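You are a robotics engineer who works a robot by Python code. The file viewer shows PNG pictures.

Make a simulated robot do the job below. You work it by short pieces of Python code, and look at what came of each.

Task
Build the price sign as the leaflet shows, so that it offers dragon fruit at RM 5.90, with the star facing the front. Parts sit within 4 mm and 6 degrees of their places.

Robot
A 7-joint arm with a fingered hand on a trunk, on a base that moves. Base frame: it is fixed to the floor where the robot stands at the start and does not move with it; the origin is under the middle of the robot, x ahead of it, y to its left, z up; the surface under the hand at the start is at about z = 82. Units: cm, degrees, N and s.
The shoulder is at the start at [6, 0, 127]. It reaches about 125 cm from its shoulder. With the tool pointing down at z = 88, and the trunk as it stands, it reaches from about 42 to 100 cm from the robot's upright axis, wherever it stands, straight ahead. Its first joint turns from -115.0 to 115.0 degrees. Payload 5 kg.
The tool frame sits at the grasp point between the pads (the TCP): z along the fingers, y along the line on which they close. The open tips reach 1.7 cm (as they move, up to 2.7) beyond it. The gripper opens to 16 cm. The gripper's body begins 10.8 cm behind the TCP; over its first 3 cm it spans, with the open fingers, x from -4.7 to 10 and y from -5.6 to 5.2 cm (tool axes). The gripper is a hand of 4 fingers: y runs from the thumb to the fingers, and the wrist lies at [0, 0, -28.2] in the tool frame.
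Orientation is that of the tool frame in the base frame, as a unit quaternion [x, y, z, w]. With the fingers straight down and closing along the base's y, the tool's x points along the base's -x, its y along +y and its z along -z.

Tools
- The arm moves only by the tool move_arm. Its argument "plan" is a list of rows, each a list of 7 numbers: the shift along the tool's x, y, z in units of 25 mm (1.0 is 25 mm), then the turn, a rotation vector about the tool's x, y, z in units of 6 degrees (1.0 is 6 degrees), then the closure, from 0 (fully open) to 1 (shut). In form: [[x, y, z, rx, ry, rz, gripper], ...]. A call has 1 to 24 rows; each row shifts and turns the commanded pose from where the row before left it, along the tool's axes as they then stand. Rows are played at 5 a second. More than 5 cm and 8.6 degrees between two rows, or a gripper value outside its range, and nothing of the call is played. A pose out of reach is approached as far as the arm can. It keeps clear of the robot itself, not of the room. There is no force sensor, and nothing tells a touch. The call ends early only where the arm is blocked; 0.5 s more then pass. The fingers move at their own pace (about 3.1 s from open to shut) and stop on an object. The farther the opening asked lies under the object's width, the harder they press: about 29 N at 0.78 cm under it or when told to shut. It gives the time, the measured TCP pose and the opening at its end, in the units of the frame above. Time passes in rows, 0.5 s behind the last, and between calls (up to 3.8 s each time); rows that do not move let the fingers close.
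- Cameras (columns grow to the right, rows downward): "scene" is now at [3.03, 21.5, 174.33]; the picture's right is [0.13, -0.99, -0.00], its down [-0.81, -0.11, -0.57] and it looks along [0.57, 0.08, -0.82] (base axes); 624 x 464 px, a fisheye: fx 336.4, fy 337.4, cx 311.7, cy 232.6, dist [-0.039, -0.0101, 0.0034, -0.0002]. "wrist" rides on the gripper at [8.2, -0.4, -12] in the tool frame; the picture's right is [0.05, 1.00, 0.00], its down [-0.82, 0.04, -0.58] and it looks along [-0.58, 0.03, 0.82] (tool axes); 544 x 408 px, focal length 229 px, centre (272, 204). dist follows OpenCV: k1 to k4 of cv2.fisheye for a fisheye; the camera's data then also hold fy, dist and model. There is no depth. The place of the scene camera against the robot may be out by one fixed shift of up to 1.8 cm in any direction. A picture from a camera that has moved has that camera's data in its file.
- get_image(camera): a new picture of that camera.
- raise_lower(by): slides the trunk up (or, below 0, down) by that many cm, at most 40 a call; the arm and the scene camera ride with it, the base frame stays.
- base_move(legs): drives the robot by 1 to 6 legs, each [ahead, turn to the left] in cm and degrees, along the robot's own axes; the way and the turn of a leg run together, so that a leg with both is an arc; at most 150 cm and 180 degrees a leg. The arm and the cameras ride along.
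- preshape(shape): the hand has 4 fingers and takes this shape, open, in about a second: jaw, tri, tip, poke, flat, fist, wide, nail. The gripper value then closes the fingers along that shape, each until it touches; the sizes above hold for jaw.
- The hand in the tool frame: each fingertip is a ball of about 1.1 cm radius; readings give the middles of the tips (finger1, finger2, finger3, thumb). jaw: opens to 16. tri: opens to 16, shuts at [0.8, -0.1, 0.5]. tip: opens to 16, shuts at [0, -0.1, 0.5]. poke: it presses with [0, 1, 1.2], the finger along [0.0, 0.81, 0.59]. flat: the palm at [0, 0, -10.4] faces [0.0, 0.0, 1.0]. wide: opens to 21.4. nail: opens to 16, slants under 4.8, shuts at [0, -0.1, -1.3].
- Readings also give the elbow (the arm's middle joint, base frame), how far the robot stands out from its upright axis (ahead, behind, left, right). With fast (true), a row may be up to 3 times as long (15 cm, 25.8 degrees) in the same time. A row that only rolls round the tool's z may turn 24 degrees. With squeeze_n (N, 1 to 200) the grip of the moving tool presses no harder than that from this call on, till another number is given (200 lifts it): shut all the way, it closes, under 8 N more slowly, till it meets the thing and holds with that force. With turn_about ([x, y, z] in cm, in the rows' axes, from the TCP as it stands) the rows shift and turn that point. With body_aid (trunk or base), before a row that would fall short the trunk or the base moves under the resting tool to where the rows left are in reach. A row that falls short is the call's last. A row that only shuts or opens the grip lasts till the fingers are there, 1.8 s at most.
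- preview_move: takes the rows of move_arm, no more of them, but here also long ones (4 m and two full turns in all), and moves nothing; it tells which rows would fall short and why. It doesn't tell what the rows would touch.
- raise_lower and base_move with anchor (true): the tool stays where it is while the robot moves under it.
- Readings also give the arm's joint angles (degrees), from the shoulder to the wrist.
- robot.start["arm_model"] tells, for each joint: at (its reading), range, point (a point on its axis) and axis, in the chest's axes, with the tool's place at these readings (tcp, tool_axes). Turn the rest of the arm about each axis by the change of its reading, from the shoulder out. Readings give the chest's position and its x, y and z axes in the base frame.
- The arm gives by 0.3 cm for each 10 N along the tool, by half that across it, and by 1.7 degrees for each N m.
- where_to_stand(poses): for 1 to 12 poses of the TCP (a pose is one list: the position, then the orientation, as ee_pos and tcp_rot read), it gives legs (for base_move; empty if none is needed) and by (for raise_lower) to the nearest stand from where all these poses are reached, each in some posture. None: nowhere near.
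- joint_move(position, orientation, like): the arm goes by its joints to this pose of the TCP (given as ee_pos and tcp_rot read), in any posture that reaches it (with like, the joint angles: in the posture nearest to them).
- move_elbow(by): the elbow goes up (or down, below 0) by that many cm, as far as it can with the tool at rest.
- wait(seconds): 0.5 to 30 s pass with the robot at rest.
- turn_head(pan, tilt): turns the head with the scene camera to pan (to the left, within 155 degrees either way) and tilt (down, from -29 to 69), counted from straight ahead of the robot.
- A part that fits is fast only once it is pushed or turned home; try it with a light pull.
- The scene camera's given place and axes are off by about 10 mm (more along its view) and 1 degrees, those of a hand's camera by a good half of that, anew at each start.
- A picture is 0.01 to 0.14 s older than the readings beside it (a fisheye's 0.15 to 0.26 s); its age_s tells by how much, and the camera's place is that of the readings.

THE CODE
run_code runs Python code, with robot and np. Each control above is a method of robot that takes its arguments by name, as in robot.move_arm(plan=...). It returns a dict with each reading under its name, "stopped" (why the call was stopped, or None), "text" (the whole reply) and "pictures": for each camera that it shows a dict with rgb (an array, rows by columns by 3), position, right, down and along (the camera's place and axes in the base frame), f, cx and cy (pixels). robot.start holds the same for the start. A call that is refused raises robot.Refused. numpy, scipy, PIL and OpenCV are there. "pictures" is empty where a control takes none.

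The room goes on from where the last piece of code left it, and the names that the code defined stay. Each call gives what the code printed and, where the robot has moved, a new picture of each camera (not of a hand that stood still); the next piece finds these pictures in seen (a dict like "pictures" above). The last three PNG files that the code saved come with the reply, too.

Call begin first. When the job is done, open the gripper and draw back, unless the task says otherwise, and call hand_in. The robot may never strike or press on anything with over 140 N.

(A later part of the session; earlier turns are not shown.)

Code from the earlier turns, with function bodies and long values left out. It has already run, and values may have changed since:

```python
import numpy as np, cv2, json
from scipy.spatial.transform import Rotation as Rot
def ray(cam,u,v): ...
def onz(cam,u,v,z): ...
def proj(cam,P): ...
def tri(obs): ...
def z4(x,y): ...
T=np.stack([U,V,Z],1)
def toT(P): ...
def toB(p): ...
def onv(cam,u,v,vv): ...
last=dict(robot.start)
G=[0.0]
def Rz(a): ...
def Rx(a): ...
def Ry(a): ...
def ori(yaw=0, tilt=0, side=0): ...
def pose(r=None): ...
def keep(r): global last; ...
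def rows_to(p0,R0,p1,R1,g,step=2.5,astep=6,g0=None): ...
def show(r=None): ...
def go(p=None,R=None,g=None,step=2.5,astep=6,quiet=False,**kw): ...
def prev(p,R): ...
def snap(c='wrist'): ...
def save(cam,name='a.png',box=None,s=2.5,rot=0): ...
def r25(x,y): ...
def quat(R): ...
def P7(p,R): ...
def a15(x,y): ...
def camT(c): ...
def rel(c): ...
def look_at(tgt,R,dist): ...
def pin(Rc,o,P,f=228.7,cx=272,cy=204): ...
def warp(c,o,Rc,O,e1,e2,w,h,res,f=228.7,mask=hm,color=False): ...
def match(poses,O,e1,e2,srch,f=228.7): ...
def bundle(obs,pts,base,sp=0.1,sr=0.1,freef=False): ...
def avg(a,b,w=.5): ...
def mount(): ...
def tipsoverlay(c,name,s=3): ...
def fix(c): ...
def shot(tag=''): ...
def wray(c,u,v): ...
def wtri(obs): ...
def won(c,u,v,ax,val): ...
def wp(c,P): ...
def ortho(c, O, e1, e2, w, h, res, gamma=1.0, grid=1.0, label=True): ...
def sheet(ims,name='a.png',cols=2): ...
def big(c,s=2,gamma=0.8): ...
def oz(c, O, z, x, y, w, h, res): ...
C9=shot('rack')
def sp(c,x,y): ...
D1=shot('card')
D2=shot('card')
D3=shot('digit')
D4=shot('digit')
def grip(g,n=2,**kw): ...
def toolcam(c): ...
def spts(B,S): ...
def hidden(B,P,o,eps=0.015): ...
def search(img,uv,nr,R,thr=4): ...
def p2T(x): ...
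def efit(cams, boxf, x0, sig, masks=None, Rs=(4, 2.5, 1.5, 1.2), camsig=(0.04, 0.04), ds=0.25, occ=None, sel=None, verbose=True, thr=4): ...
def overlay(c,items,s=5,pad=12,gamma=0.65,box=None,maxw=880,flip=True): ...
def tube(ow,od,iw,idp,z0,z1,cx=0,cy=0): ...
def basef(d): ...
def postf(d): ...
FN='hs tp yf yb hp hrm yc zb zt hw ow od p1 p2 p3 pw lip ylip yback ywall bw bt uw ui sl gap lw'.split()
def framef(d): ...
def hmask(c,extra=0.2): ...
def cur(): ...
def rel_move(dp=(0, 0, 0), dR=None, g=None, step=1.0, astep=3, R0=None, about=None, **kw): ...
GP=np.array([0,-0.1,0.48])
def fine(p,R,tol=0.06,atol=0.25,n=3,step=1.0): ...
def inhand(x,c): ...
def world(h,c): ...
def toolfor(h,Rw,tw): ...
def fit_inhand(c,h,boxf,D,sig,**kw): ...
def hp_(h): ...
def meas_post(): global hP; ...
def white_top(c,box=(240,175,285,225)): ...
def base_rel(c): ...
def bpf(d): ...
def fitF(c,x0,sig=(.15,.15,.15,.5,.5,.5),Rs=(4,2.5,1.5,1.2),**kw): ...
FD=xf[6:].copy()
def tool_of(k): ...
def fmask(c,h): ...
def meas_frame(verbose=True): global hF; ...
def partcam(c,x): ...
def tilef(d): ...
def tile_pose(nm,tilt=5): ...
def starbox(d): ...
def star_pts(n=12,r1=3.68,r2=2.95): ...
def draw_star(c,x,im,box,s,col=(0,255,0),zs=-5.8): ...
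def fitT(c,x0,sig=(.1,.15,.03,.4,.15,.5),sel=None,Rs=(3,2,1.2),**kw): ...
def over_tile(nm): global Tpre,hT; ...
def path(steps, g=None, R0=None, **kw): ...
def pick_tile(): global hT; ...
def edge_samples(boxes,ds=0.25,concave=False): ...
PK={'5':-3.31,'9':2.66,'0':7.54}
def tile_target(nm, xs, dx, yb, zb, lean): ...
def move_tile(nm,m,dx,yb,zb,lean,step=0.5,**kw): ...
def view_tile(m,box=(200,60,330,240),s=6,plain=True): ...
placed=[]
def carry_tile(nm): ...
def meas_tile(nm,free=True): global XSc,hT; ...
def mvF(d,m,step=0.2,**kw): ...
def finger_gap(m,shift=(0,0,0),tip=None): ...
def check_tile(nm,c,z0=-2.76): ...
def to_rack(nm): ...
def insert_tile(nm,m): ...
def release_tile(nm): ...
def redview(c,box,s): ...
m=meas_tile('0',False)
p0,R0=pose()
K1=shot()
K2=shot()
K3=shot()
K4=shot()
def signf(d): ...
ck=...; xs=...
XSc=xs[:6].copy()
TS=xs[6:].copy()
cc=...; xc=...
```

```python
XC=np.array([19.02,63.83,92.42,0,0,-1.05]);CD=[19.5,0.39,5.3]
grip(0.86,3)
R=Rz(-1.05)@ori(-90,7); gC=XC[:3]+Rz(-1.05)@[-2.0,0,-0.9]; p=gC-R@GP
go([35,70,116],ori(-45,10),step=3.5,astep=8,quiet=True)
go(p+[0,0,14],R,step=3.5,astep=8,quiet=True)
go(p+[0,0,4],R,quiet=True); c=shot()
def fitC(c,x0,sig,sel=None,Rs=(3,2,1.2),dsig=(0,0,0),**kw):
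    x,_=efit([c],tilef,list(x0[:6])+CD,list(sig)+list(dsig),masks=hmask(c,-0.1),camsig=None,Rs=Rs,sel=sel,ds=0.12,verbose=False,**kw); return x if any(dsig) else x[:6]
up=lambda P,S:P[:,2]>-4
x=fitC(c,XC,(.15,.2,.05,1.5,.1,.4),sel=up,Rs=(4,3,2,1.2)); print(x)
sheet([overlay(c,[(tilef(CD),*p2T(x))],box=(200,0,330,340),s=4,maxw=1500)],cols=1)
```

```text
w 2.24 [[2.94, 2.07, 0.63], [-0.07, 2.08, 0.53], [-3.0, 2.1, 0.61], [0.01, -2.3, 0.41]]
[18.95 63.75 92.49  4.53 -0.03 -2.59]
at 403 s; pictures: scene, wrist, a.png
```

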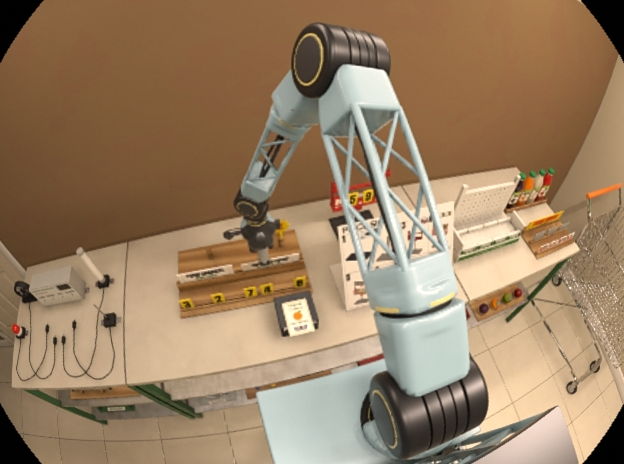

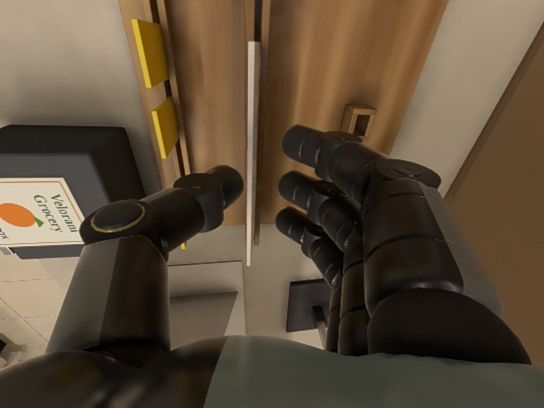

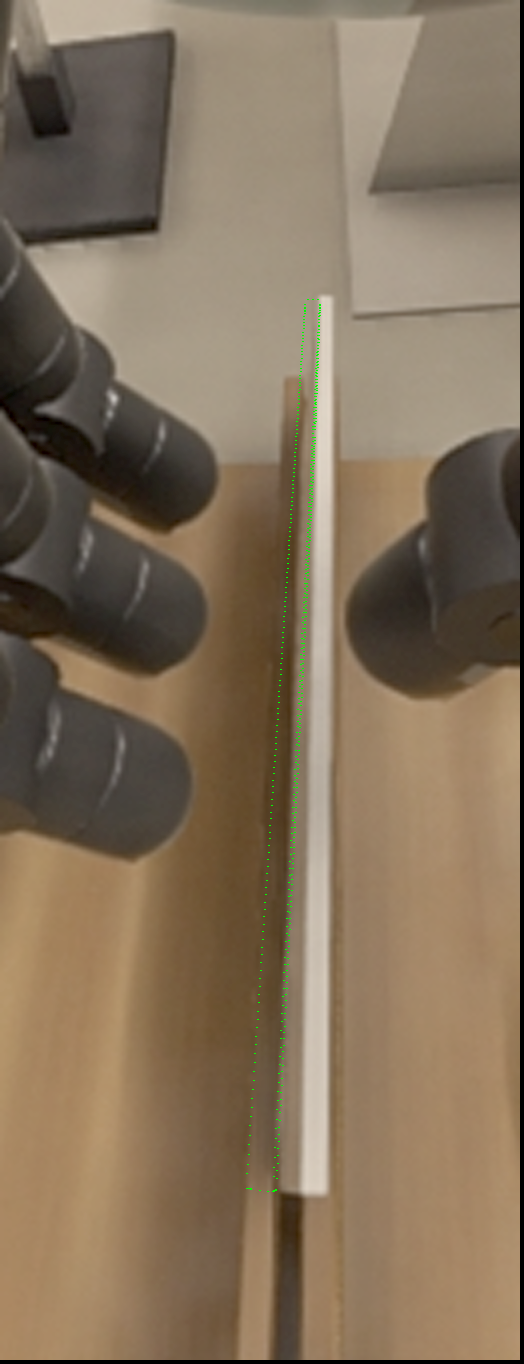

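```python
print(won(c,330-(315+.5)/4,340-(1190+.5)/4,2,92.4),won(c,330-(326+.5)/4,340-(298+.5)/4,2,92.4))
x0=XC.copy();x0[1]=63.05;x0[3]=10
x=fitC(c,x0,(.15,.2,.05,2,.1,.4),sel=up,Rs=(3,2,1.2)); print(x)
sheet([overlay(c,[(tilef(CD),*p2T(x))],box=(220,20,290,280),s=6,maxw=1600)],cols=1)
```

```text
[ 9.27 63.42 92.4 ] [28.87 63.02 92.4 ]
[18.93 63.19 92.54  4.41 -0.09 -1.28]
at 403 s; pictures: a.png
```

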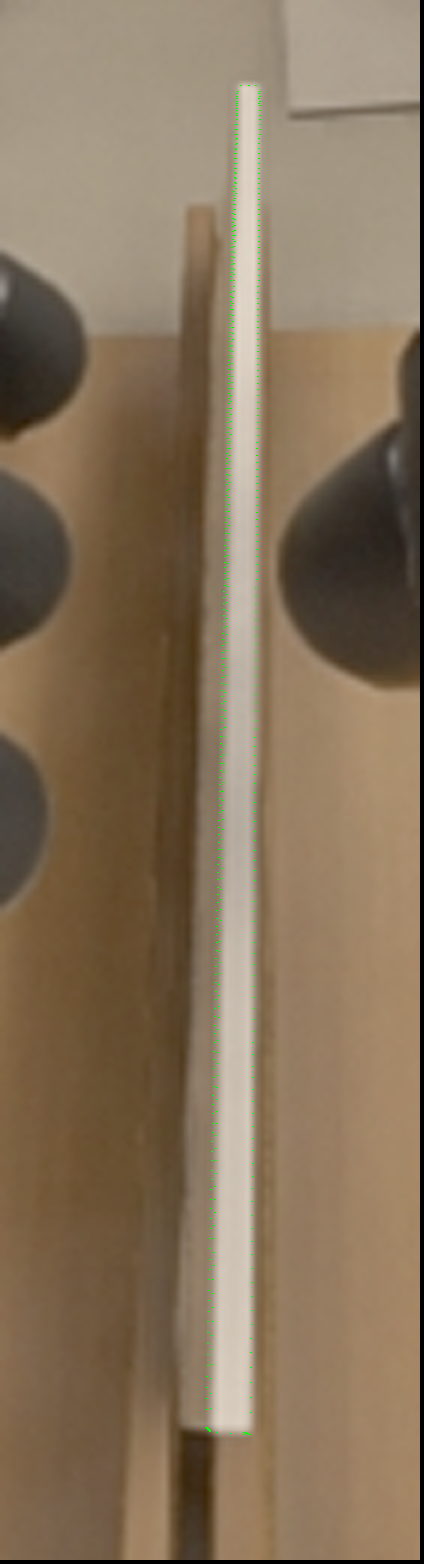

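```python
d=gC-(c['tp']+c['tR']@GP)
rel_move([d[0],d[1]-0.35,0],R@c['tR'].T); rel_move([0,0,d[2]+0.0],step=0.7)
rel_move([0,0.35,0],step=0.15); Cpre=shot(); print('grasp point',Cpre['tp']+Cpre['tR']@GP,gC)
grip(0.9,1); grip(0.94,1); Cpre=shot()
x=fitC(Cpre,[19.0,63.7,92.45,1.5,0,-1.1],(.15,.25,.03,1.5,.1,.4),sel=up,Rs=(4,3,2,1.2)); print(x); hC=inhand(x,Cpre); hp_(hC)
grip(1.0,2); c1=shot()
path([(0,0,.3),(0,0,.5),(0,0,.6),(0,0,.8),(0,0,1),(0,0,1.2),(0,0,1.5),(0,0,1.5)],R0=Cpre['tR']); print(last['grip_width'],last['fingertips'])
c=shot()
sheet([overlay(k,[(tilef(CD),*p2T(world(hC,k)))],box=(215,0,305,320),s=5,maxw=1600) for k in (Cpre,c1,c)],cols=3)
```

```text
grasp point [16.94 63.98 91.53] [17.02 63.87 91.52]
w 1.65 [[3.04, 1.78, 0.55], [0.02, 1.83, 0.7], [-3.02, 1.82, 0.63], [0.0, -1.88, 0.21]]
w 0.87 [[3.02, 1.47, 0.54], [-0.01, 1.42, 0.67], [-3.0, 1.53, 0.58], [-0.02, -1.64, 0.46]]
[18.99 63.75 92.47  4.1  -0.07 -0.98]
in hand t [-2.04 -0.16 -0.46] R [3.03 0.   0.18]
w 0.12 [[3.04, 1.06, 0.59], [-0.01, 1.06, 0.59], [-3.07, 1.08, 0.61], [0.0, -1.22, 0.34]]
0.12 [[3.06, 0.92, 0.59], [-0.07, 0.87, 0.59], [-3.0, 0.94, 0.57], [0.0, -1.22, 0.34]]
at 412 s; pictures: scene, wrist, a.png
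```

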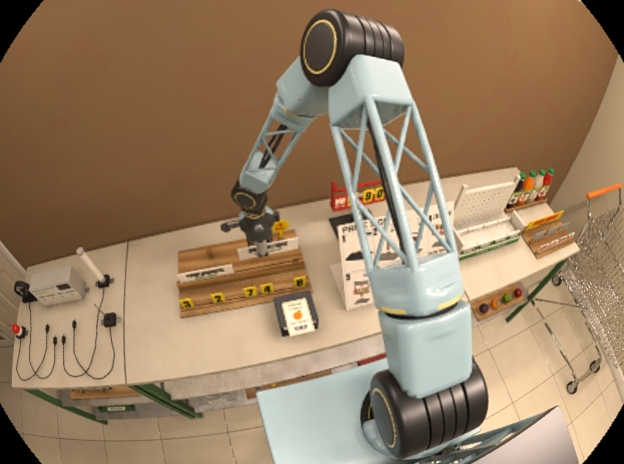

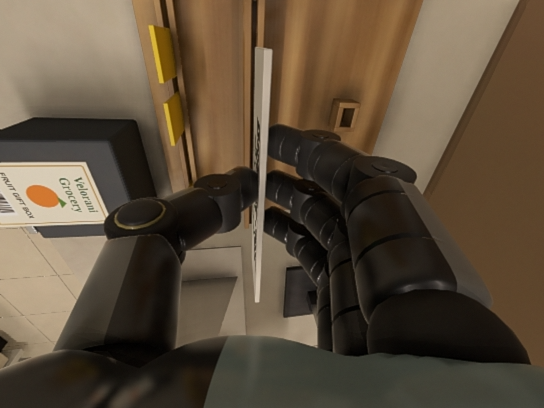

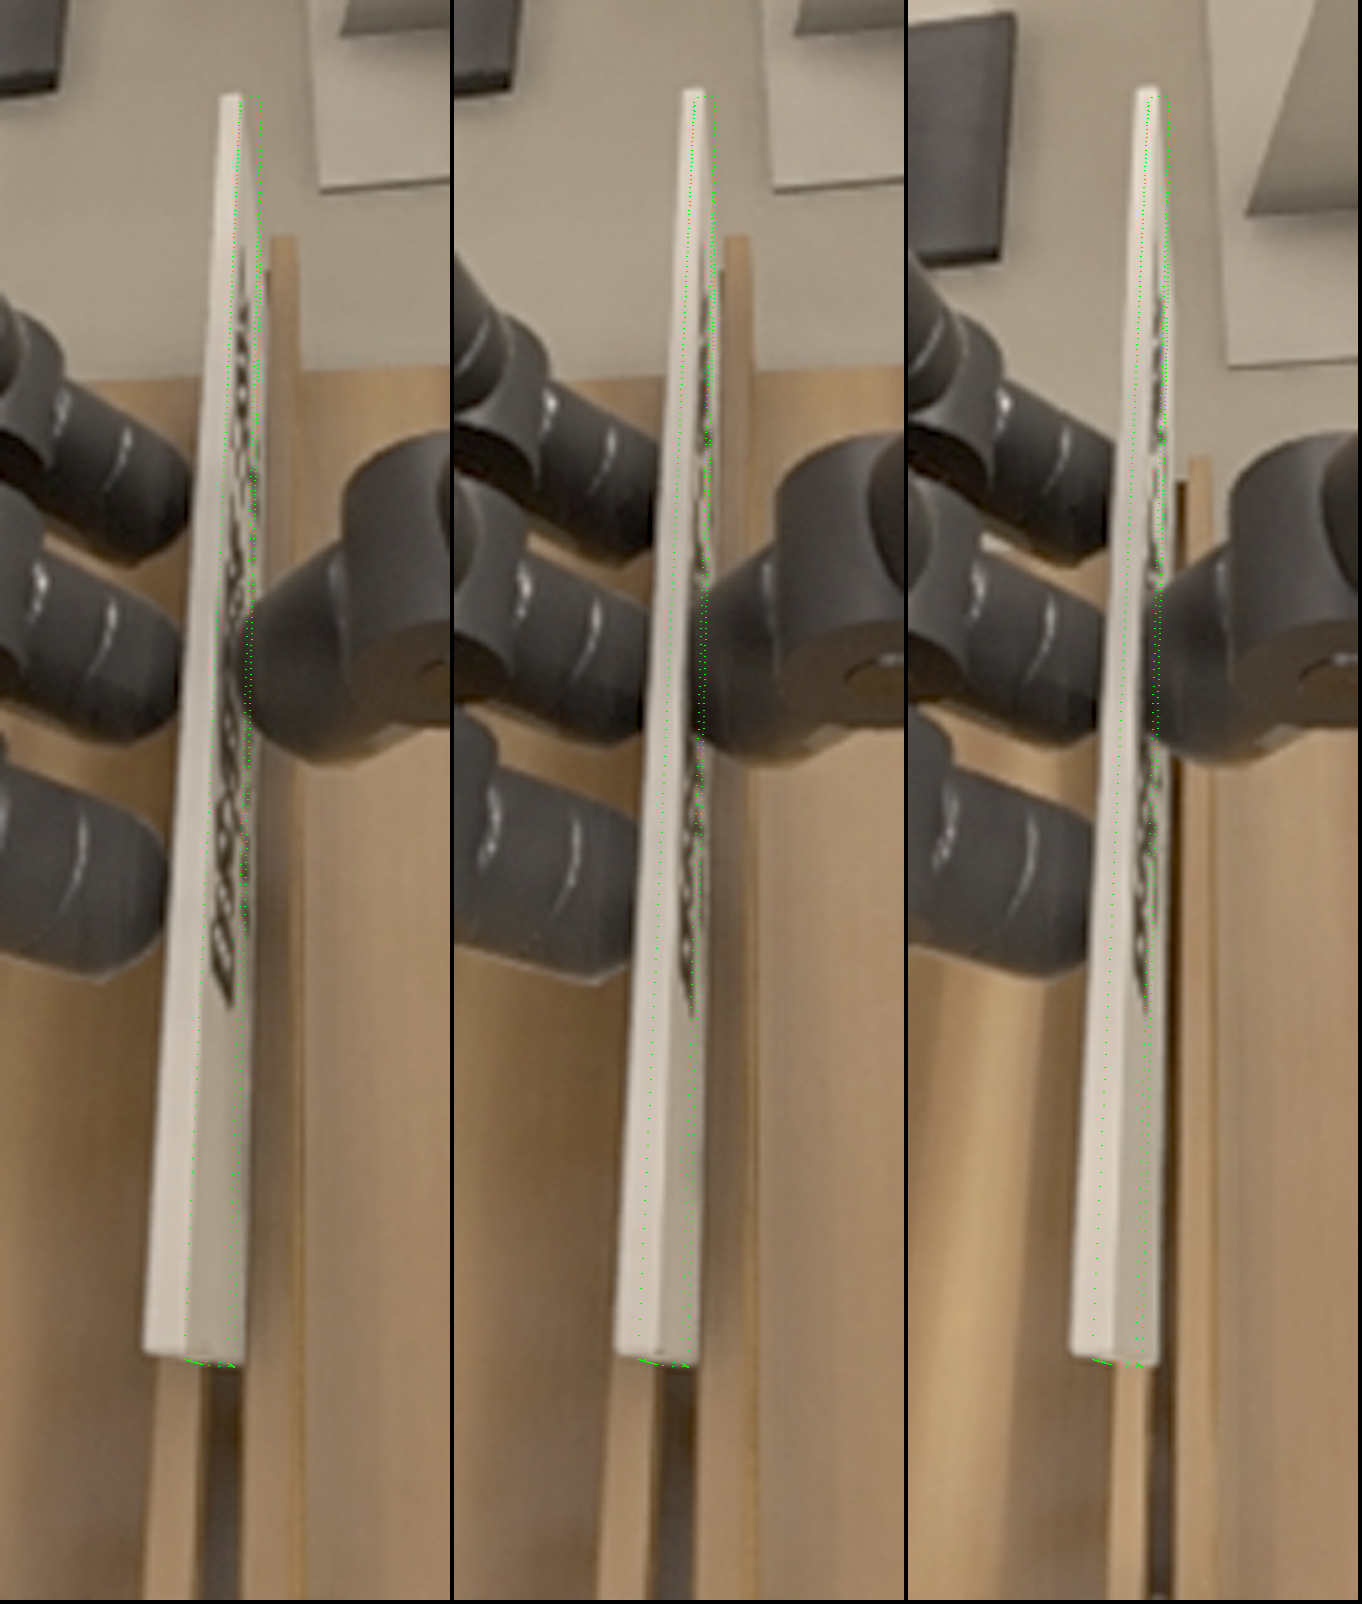

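```python
h0=(Rot.from_rotvec([8,0,0.1],degrees=True).as_matrix()@np.diag([-1,1,-1]),np.array([-2.04,0.1,-0.55]))
x=fitC(c,world(h0,c),(.1,.1,.1,1,.3,.4),Rs=(3,2,1.5,1.2)); hC=inhand(x,c); hp_(hC)
im1=overlay(c,[(tilef(CD),*p2T(x))],box=(235,30,295,320),s=5,maxw=1600)
p0,R0=pose(); go([p0[0],p0[1],112],R0,quiet=True)
go([14,52,140],Rz(0)@ori(-90,20),step=3); c=shot(); sc=snap('scene')
x=fitC(c,world(hC,c),(.1,.1,.1,1,.3,.4),Rs=(3,2,1.5,1.2)); hC=inhand(x,c); hp_(hC)
Rw,tw=p2T(x); cor=np.array([[-9.75,-.2,0],[9.75,-.2,0],[9.75,-.2,-5.3],[-9.75,-.2,-5.3]])@Rw.T+tw
uv=proj(sc,cor@T.T); print(uv)
bx=(int(uv[:,0].min()-25),int(uv[:,1].min()-25),int(uv[:,0].max()+25),int(uv[:,1].max()+25)); print(bx); save(sc,'b.png',box=bx,s=8)
sheet([im1,overlay(c,[(tilef(CD),*p2T(x))],box=(235,30,295,320),s=5,maxw=1600)],'a.png')
```

```text
in hand t [-2.06  0.06 -0.61] R [7.24 0.03 0.12]
t 415.9 tcp [ 13.92  51.92 139.95] z [ 0.    0.34 -0.94] y [0.   0.94 0.34] w 0.12 j [24.2, -1.4, 48.1, 122.6, -10.8, 40.6, 31.4] elbow [ 30.43   4.13 186.76]
   err [-0.08 -0.08 -0.05] [0.06 0.15 0.33]
in hand t [-2.08  0.07 -0.66] R [7.08 0.18 0.04]
[[204.38 189.66]
 [297.33 171.91]
 [296.78 186.68]
 [209.43 203.58]]
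(179, 146, 322, 228)
at 416 s; pictures: scene, wrist, b.png, a.png
```

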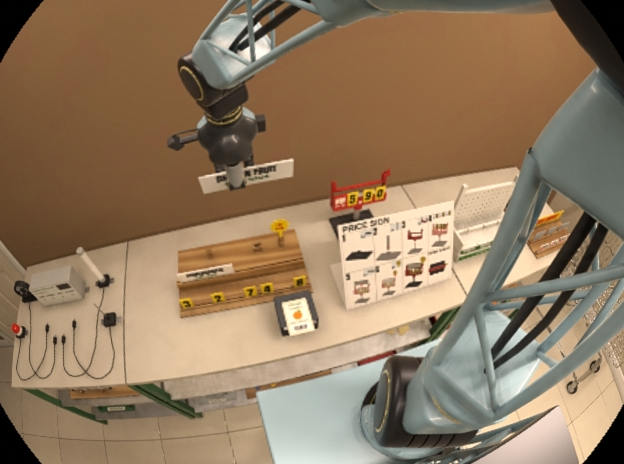

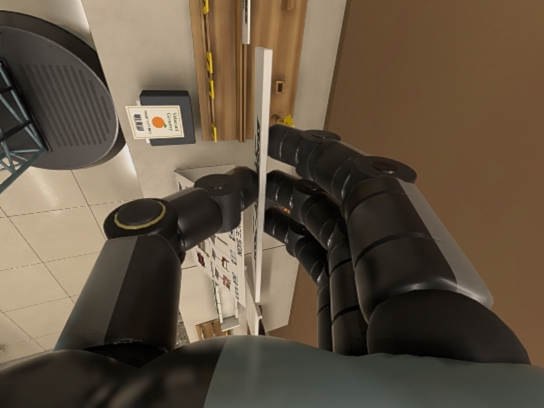

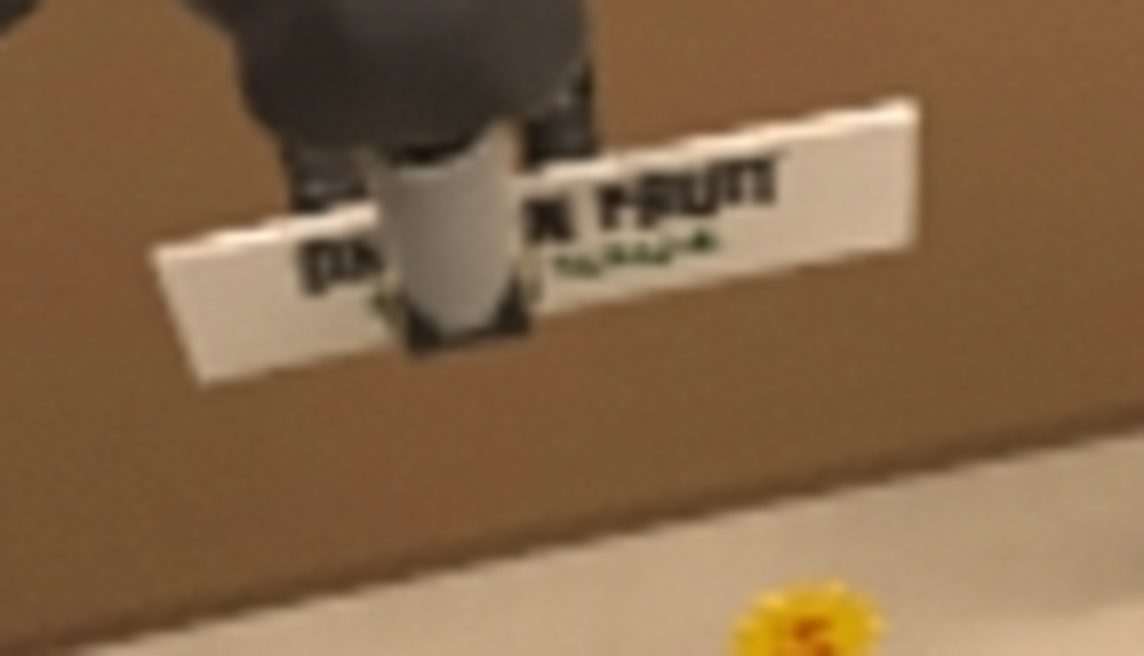

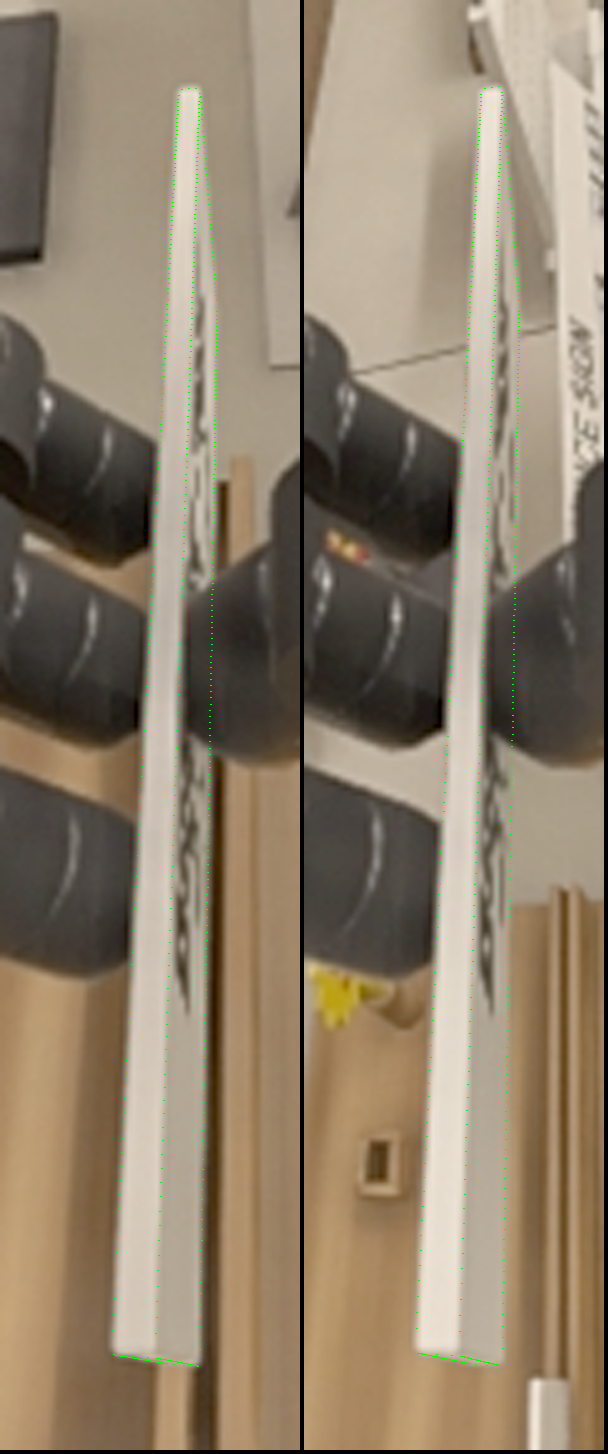

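```python
CD=[19.5,0.39,5.6]
YC=FD[FN.index('yc')]
def sign0(d): return signf(TS)
def fitS(c,x0,sig,occ=None,Rs=(3.5,2.5,1.5,1.2),boxf=None):
    x,_=efit([c],boxf or sign0,list(x0[:6]),list(sig),masks=hmask(c),camsig=None,Rs=Rs,ds=0.15,verbose=False,occ=occ); return x[:6]
def card_target(xs,dx,dy,zb,pitch=0):
    Rf,tf=p2T(xs);Rl=Ry(pitch); return Rf@Rl,tf+Rf@(np.array([dx,YC+dy,zb])+Rl@[0,0,CD[2]])
def meas_card(free=True):
    global hC,XSc
    c=shot(); occ=[(signf(TS),*p2T(XSc))]
    x=fitC(c,world(hC,c),(.08,.08,.08,.6,.2,.3) if free else (.03,.06,.03,.4,.05,.2),occ=occ,Rs=(2.5,1.5,1.2)); hC=inhand(x,c)
    xs=fitS(c,XSc,(.1,.12,.04,.3,.3,.4),occ=[(tilef(CD),*p2T(x))])
    XSc=XSc+np.array([.3,.3,0,.5,.5,.5])*(xs-XSc)
    Rf,tf=p2T(xs);Rt,tt=p2T(x)
    L,Rr=[Rf.T@(tt+Rt@[s*9.75,0,-CD[2]]-tf)-[s*9.75,YC,0] for s in(-1,1)]; a=Rot.from_matrix(Rf.T@Rt).as_rotvec(degrees=True)
    print('L',L,'R',Rr,'angles',a,'| frame',xs,'| h',hC[1],Rot.from_matrix(hC[0]@np.diag([-1,1,-1])).as_rotvec(degrees=True))
    return c,x,xs,(L+Rr)/2,a
def move_card(m,dx,dy,zb,pitch=0,step=0.5):
    c,xt,xs,b,a=m; p1,R1=toolfor(hC,*card_target(xs,dx,dy,zb,pitch))
    return rel_move(p1-c['tp'],R1@c['tR'].T,R0=c['tR'],step=step)
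def view_card(m,s=7):
    c,xt,xs,b,a=m; it=[(tilef(CD),*p2T(xt)),(signf(TS),*p2T(xs))]
    ims=[overlay(c,q,box=bx,s=s,maxw=1400) for bx in ((230,190,300,310),(230,10,300,110)) for q in (it,[])]
    sheet(ims,cols=2)
x=fitC(c,world(hC,c),(.1,.1,.1,1,.3,.4),Rs=(3,2,1.5,1.2)); hC=inhand(x,c); hp_(hC)
p,R=toolfor(hC,*card_target(XSc,0,0,16.5))
go([30,72,124],R,step=3,quiet=True); go([p[0],p[1],122],R,step=3,quiet=True); go(p,R,step=1.5)
m=meas_card(); view_card(m)
```

```text
in hand t [-2.08  0.07 -0.66] R [6.89 0.15 0.05]
t 422.5 tcp [ 52.94  78.26 113.74] z [ 0.01  0.13 -0.99] y [-0.03  0.99  0.13] w 0.13 j [36.7, 50.2, 33.6, 85.9, -33.6, 46.5, 5.8] elbow [ 54.86  35.37 166.08]
   err [ 0.06 -0.09 -0.11] [-0.14  0.37  0.06]
L [ 0.12 -0.11 16.45] R [ 0.12 -0.06 16.44] angles [-0.09  0.03  0.14] | frame [55.07 77.17 92.42  0.32 -0.37  1.8 ] | h [-2.07  0.07 -0.64] [ 7.04  0.33 -0.12]
at 422 s; pictures: scene, wrist, a.png
```

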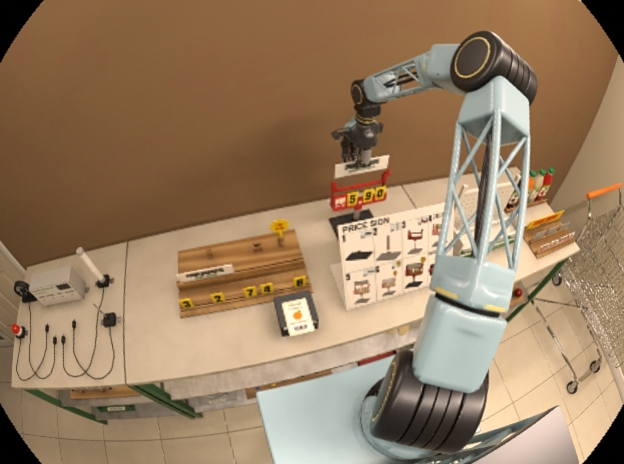

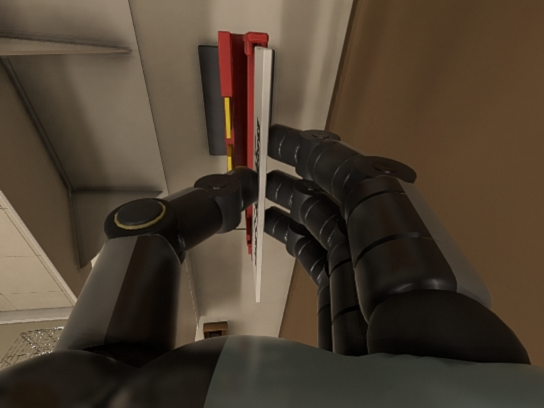

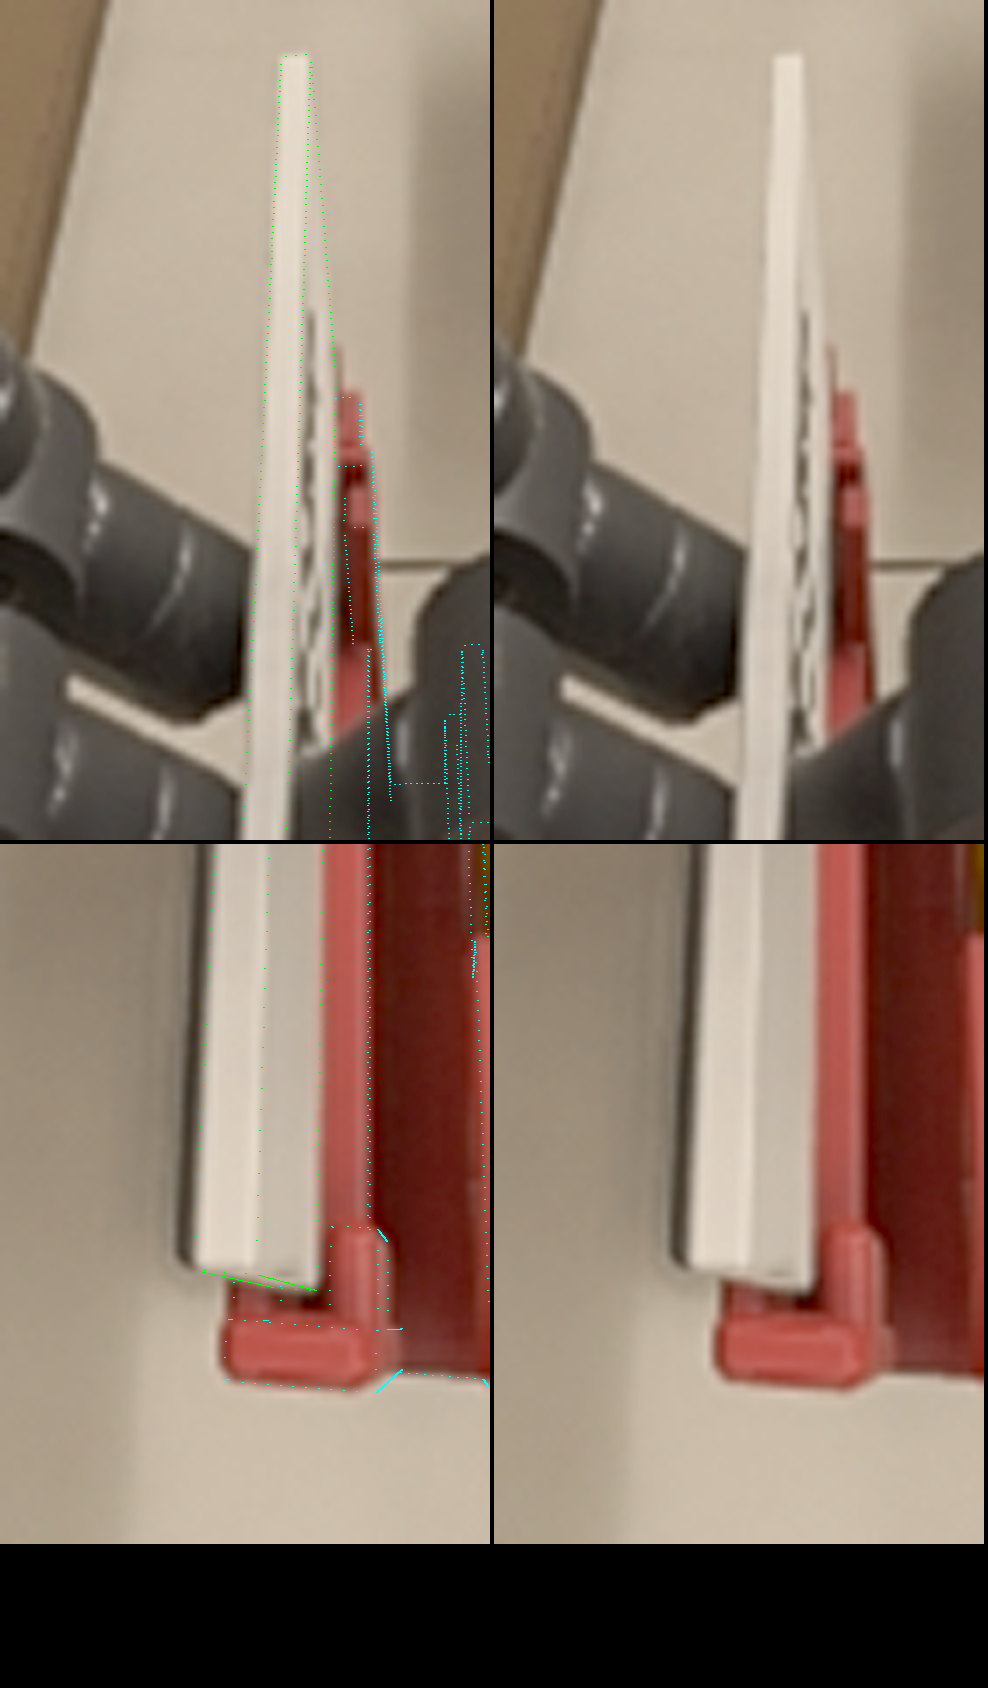

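```python
def trim_card(m,zb,step=0.3):
    b=m[3]; mvF([-b[0],-b[1],0],m); return mvF([0,0,zb-b[2]],m,step=step)
trim_card(m,14.7,0.5); m=meas_card()
trim_card(m,14.0,0.2); m=meas_card()
view_card(m)
```

```text
L [-0.01  0.05 14.82] R [-0.01  0.09 14.9 ] angles [-0.01 -0.22  0.13] | frame [55.02 77.15 92.43  0.21 -0.38  1.88] | h [-2.07  0.07 -0.61] [ 7.07  0.16 -0.11]
L [-0.03 -0.13 13.78] R [-0.03 -0.08 13.92] angles [-0.03 -0.4   0.15] | frame [55.02 77.18 92.4   0.15 -0.29  1.84] | h [-2.05  0.07 -0.61] [ 7.07  0.06 -0.11]
at 426 s; pictures: scene, wrist, a.png
```

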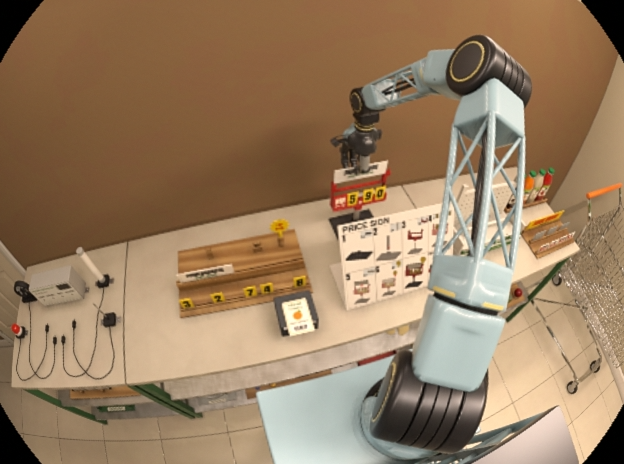

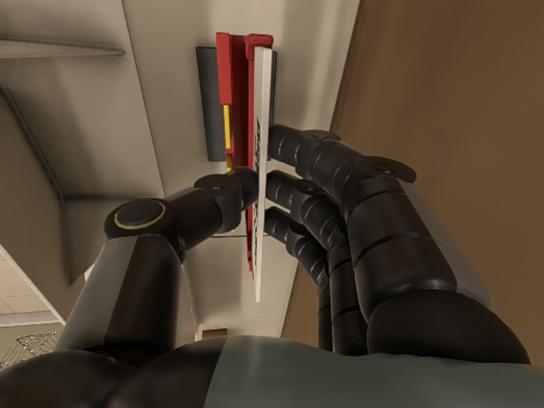

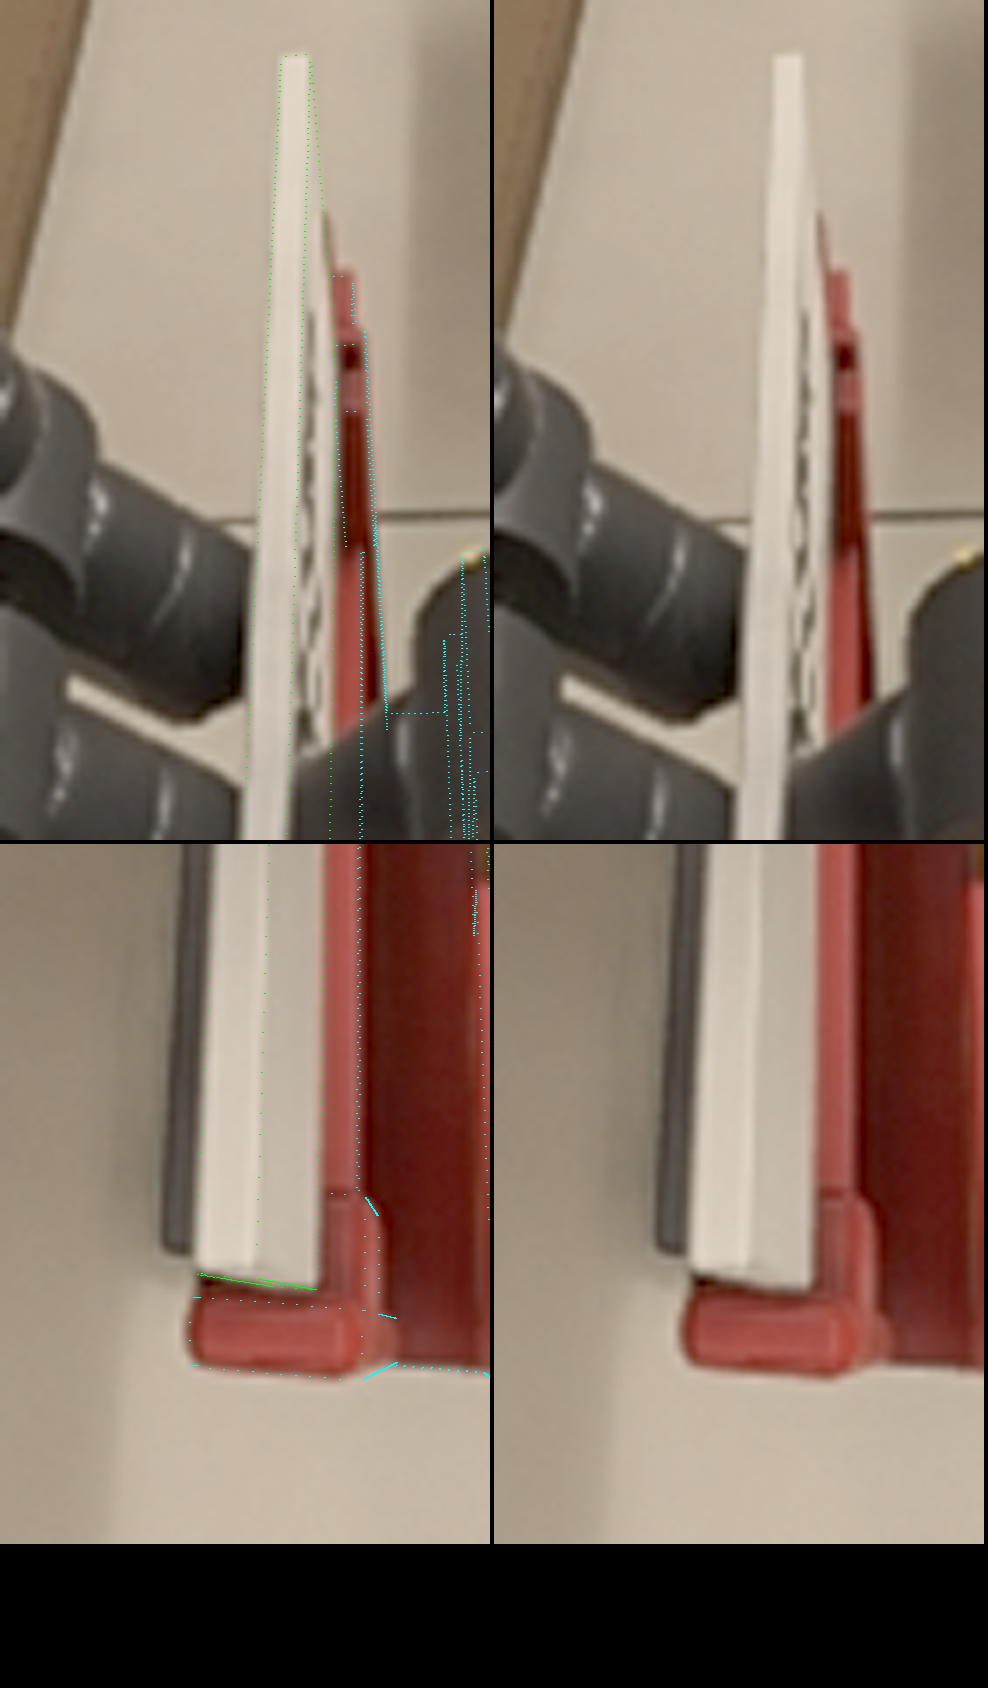

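```python
mvF([0.02,0.07,0.1],m); m=meas_card(False)
b=m[3]
if abs(b[1])>0.05: mvF([0,-b[1]*0.7,0],m); m=meas_card(False)
mvF([0,-m[3][1]*0.5,13.1-m[3][2]],m,step=0.2); m=meas_card()
view_card(m)
```

```text
L [-0.   -0.08 13.91] R [-0.   -0.05 14.03] angles [ 0.12 -0.35  0.1 ] | frame [55.   77.21 92.46  0.11 -0.36  1.86] | h [-2.05  0.07 -0.61] [ 7.06  0.05 -0.11]
L [ 0.02 -0.08 13.91] R [ 0.02 -0.05 14.04] angles [ 0.12 -0.4   0.08] | frame [55.   77.23 92.42  0.11 -0.35  1.81] | h [-2.05  0.07 -0.6 ] [ 7.06  0.02 -0.1 ]
L [ 0.03 -0.01 12.96] R [ 0.03  0.01 13.16] angles [ 0.09 -0.61  0.05] | frame [55.03 77.28 92.41  0.1  -0.32  1.84] | h [-2.05  0.07 -0.57] [ 7.08 -0.17 -0.05]
at 429 s; pictures: scene, wrist, a.png
```

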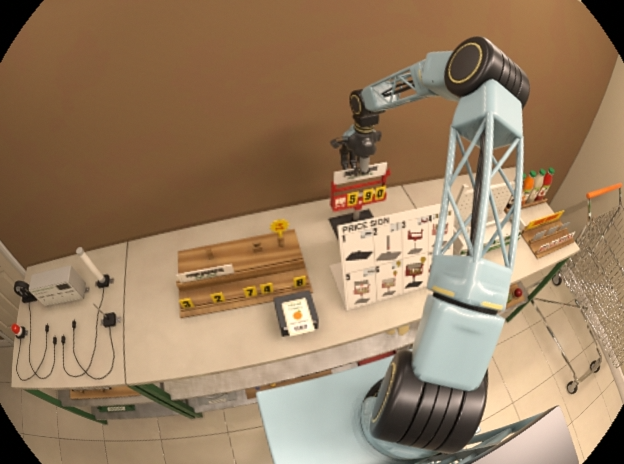

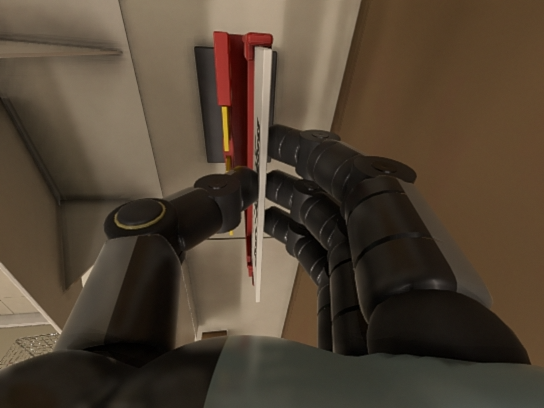

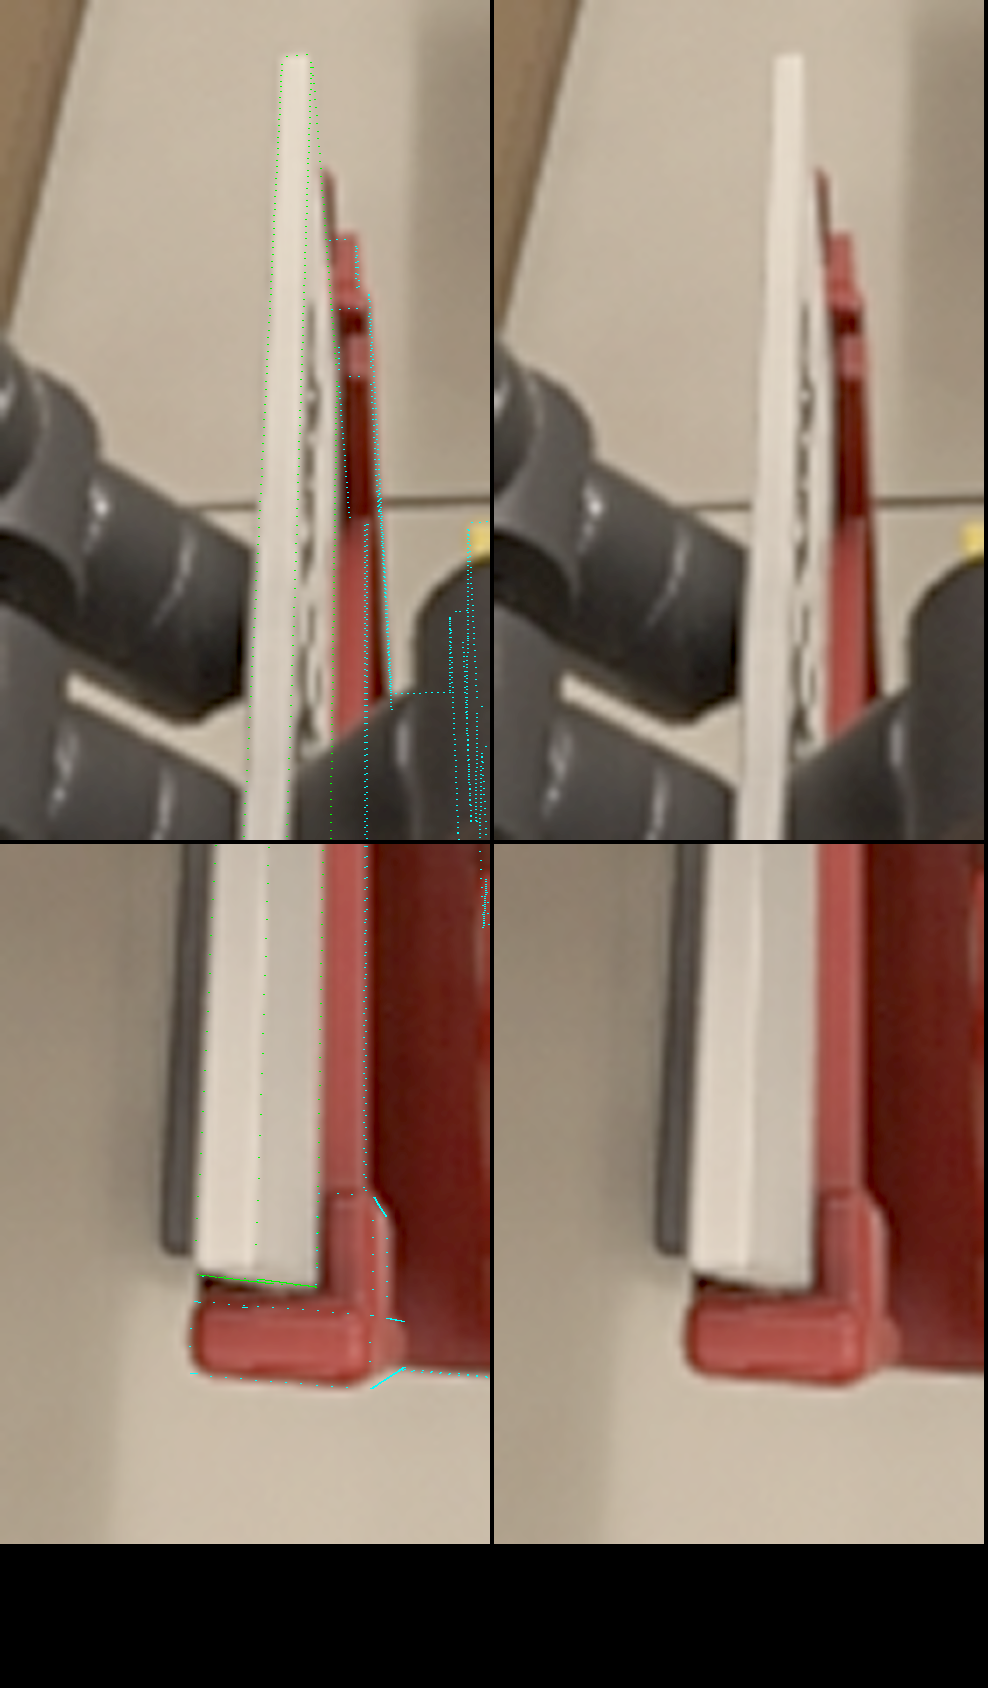

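```python
mvF([0,0,-1.3],m,step=0.25); m=meas_card()
mvF([0,-m[3][1]*.5,10.65-m[3][2]],m,step=0.25); m=meas_card()
mvF([0,0,-0.25],m,step=0.15); m=meas_card()
mvF([0,0,-0.2],m,step=0.15); m=meas_card()
view_card(m,5)
```

```text
L [ 0.11  0.07 11.78] R [ 0.11  0.01 11.96] angles [-0.11 -0.52 -0.19] | frame [54.99 77.2  92.51  0.31 -0.37  2.06] | h [-2.05  0.07 -0.57] [ 7.08 -0.16 -0.04]
L [ 0.03  0.1  10.53] R [ 0.03  0.02 10.73] angles [ 0.01 -0.59 -0.24] | frame [54.99 77.22 92.36  0.25 -0.29  2.14] | h [-2.06  0.06 -0.57] [ 7.01 -0.15 -0.03]
L [ 0.12  0.11 10.35] R [ 0.11  0.02 10.57] angles [ 0.3  -0.64 -0.25] | frame [55.04 77.27 92.37  0.25 -0.31  2.13] | h [-2.05  0.07 -0.57] [ 6.69 -0.18 -0.07]
L [ 0.12  0.07 10.28] R [ 0.12  0.01 10.38] angles [ 0.17 -0.3  -0.2 ] | frame [55.01 77.32 92.36  0.32 -0.48  2.24] | h [-2.05  0.07 -0.59] [ 6.56 -0.23 -0.2 ]
at 433 s; pictures: scene, wrist, a.png
```

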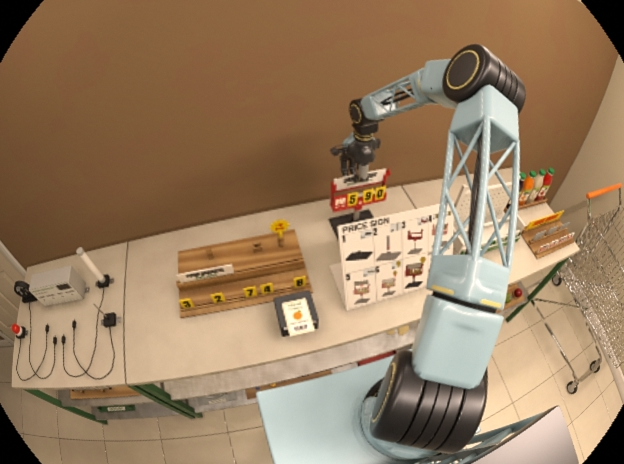

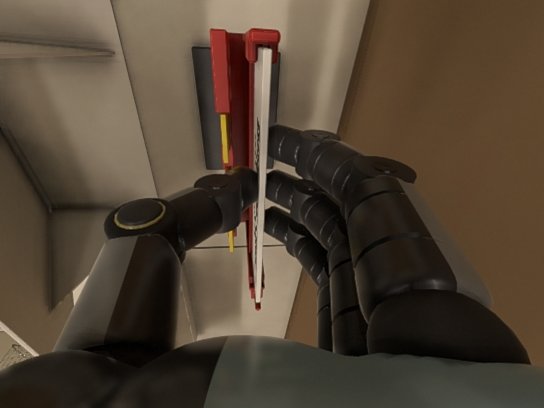

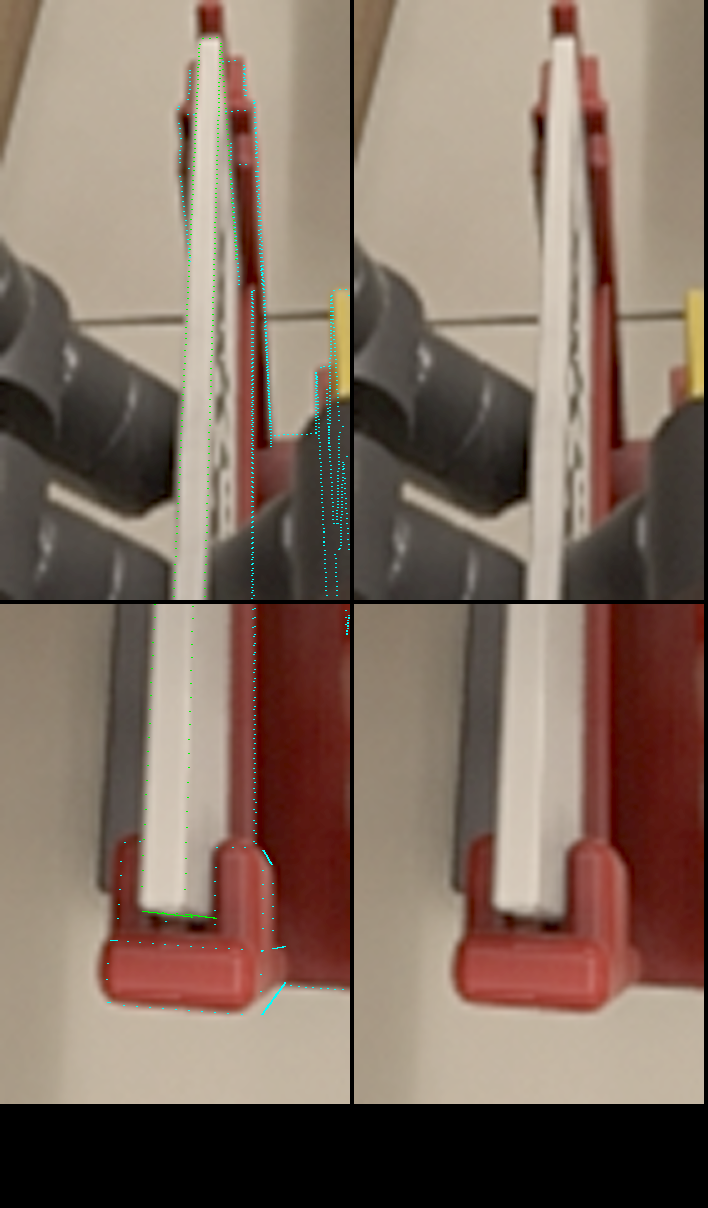

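```python
grip(0.93,1); grip(0.85,1)
path([(0,0,.5),(0,0,1),(0,0,1.5),(0,0,2),(0,0,2),(0,0,2)]); L0=shot()
grip(0,3)
go([62,79,116],ori(-45,5),step=3,astep=8,quiet=True); L1=shot()
go([65,82,115],ori(0,0),step=3,astep=8,quiet=True); L2=shot()
go([65,75,113],ori(0,20),quiet=True); L3=shot()
go([56,73,113],ori(0,28),quiet=True); L4=shot()
def sign2(d):
    x,y,z,px,py,pz,pr=d
    return signf(TS)+[(x-9.75,x+9.75,YC+y-.195,YC+y+.195,z-5.6,z),(px-pr,px+pr,py-pr,py+pr,14.3,pz)]
xs,cl=efit([L1,L2,L3,L4],sign2,list(XSc)+[0.1,0,16.0,10.95,1.34,15.95,0.25],[.15,.15,.1,1,1,1]+[.1,.05,.3,.15,.1,.2,.03],Rs=(4,2.5,1.8,1.3),ds=0.2)
sheet([overlay(k,[(sign2(xs[6:]),*p2T(xs))],s=5,maxw=900) for k in cl],cols=2)
```

```text
w 1.12 [[3.03, 1.49, 0.66], [-0.02, 1.57, 0.67], [-2.95, 1.65, 0.63], [-0.07, -1.83, 0.43]]
w 2.42 [[3.04, 2.14, 0.61], [0.0, 2.26, 0.59], [-3.03, 2.22, 0.59], [0.0, -2.47, 0.4]]
w 15.99 [[3.0, 9.13, 0.63], [0.02, 9.03, 0.71], [-3.01, 9.18, 0.7], [0.01, -9.27, 0.41]]
fit [55.14 77.15 92.42  0.04 -0.17  2.31  0.1   0.01 16.   11.07  1.37 15.94  0.22] 
 sd [0.02 0.02 0.02 0.04 0.05 0.03 0.01 0.01 0.01 0.02 0.03 0.05 0.01] n 5504 mad px 0.35
at 446 s; pictures: scene, wrist, a.png
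```

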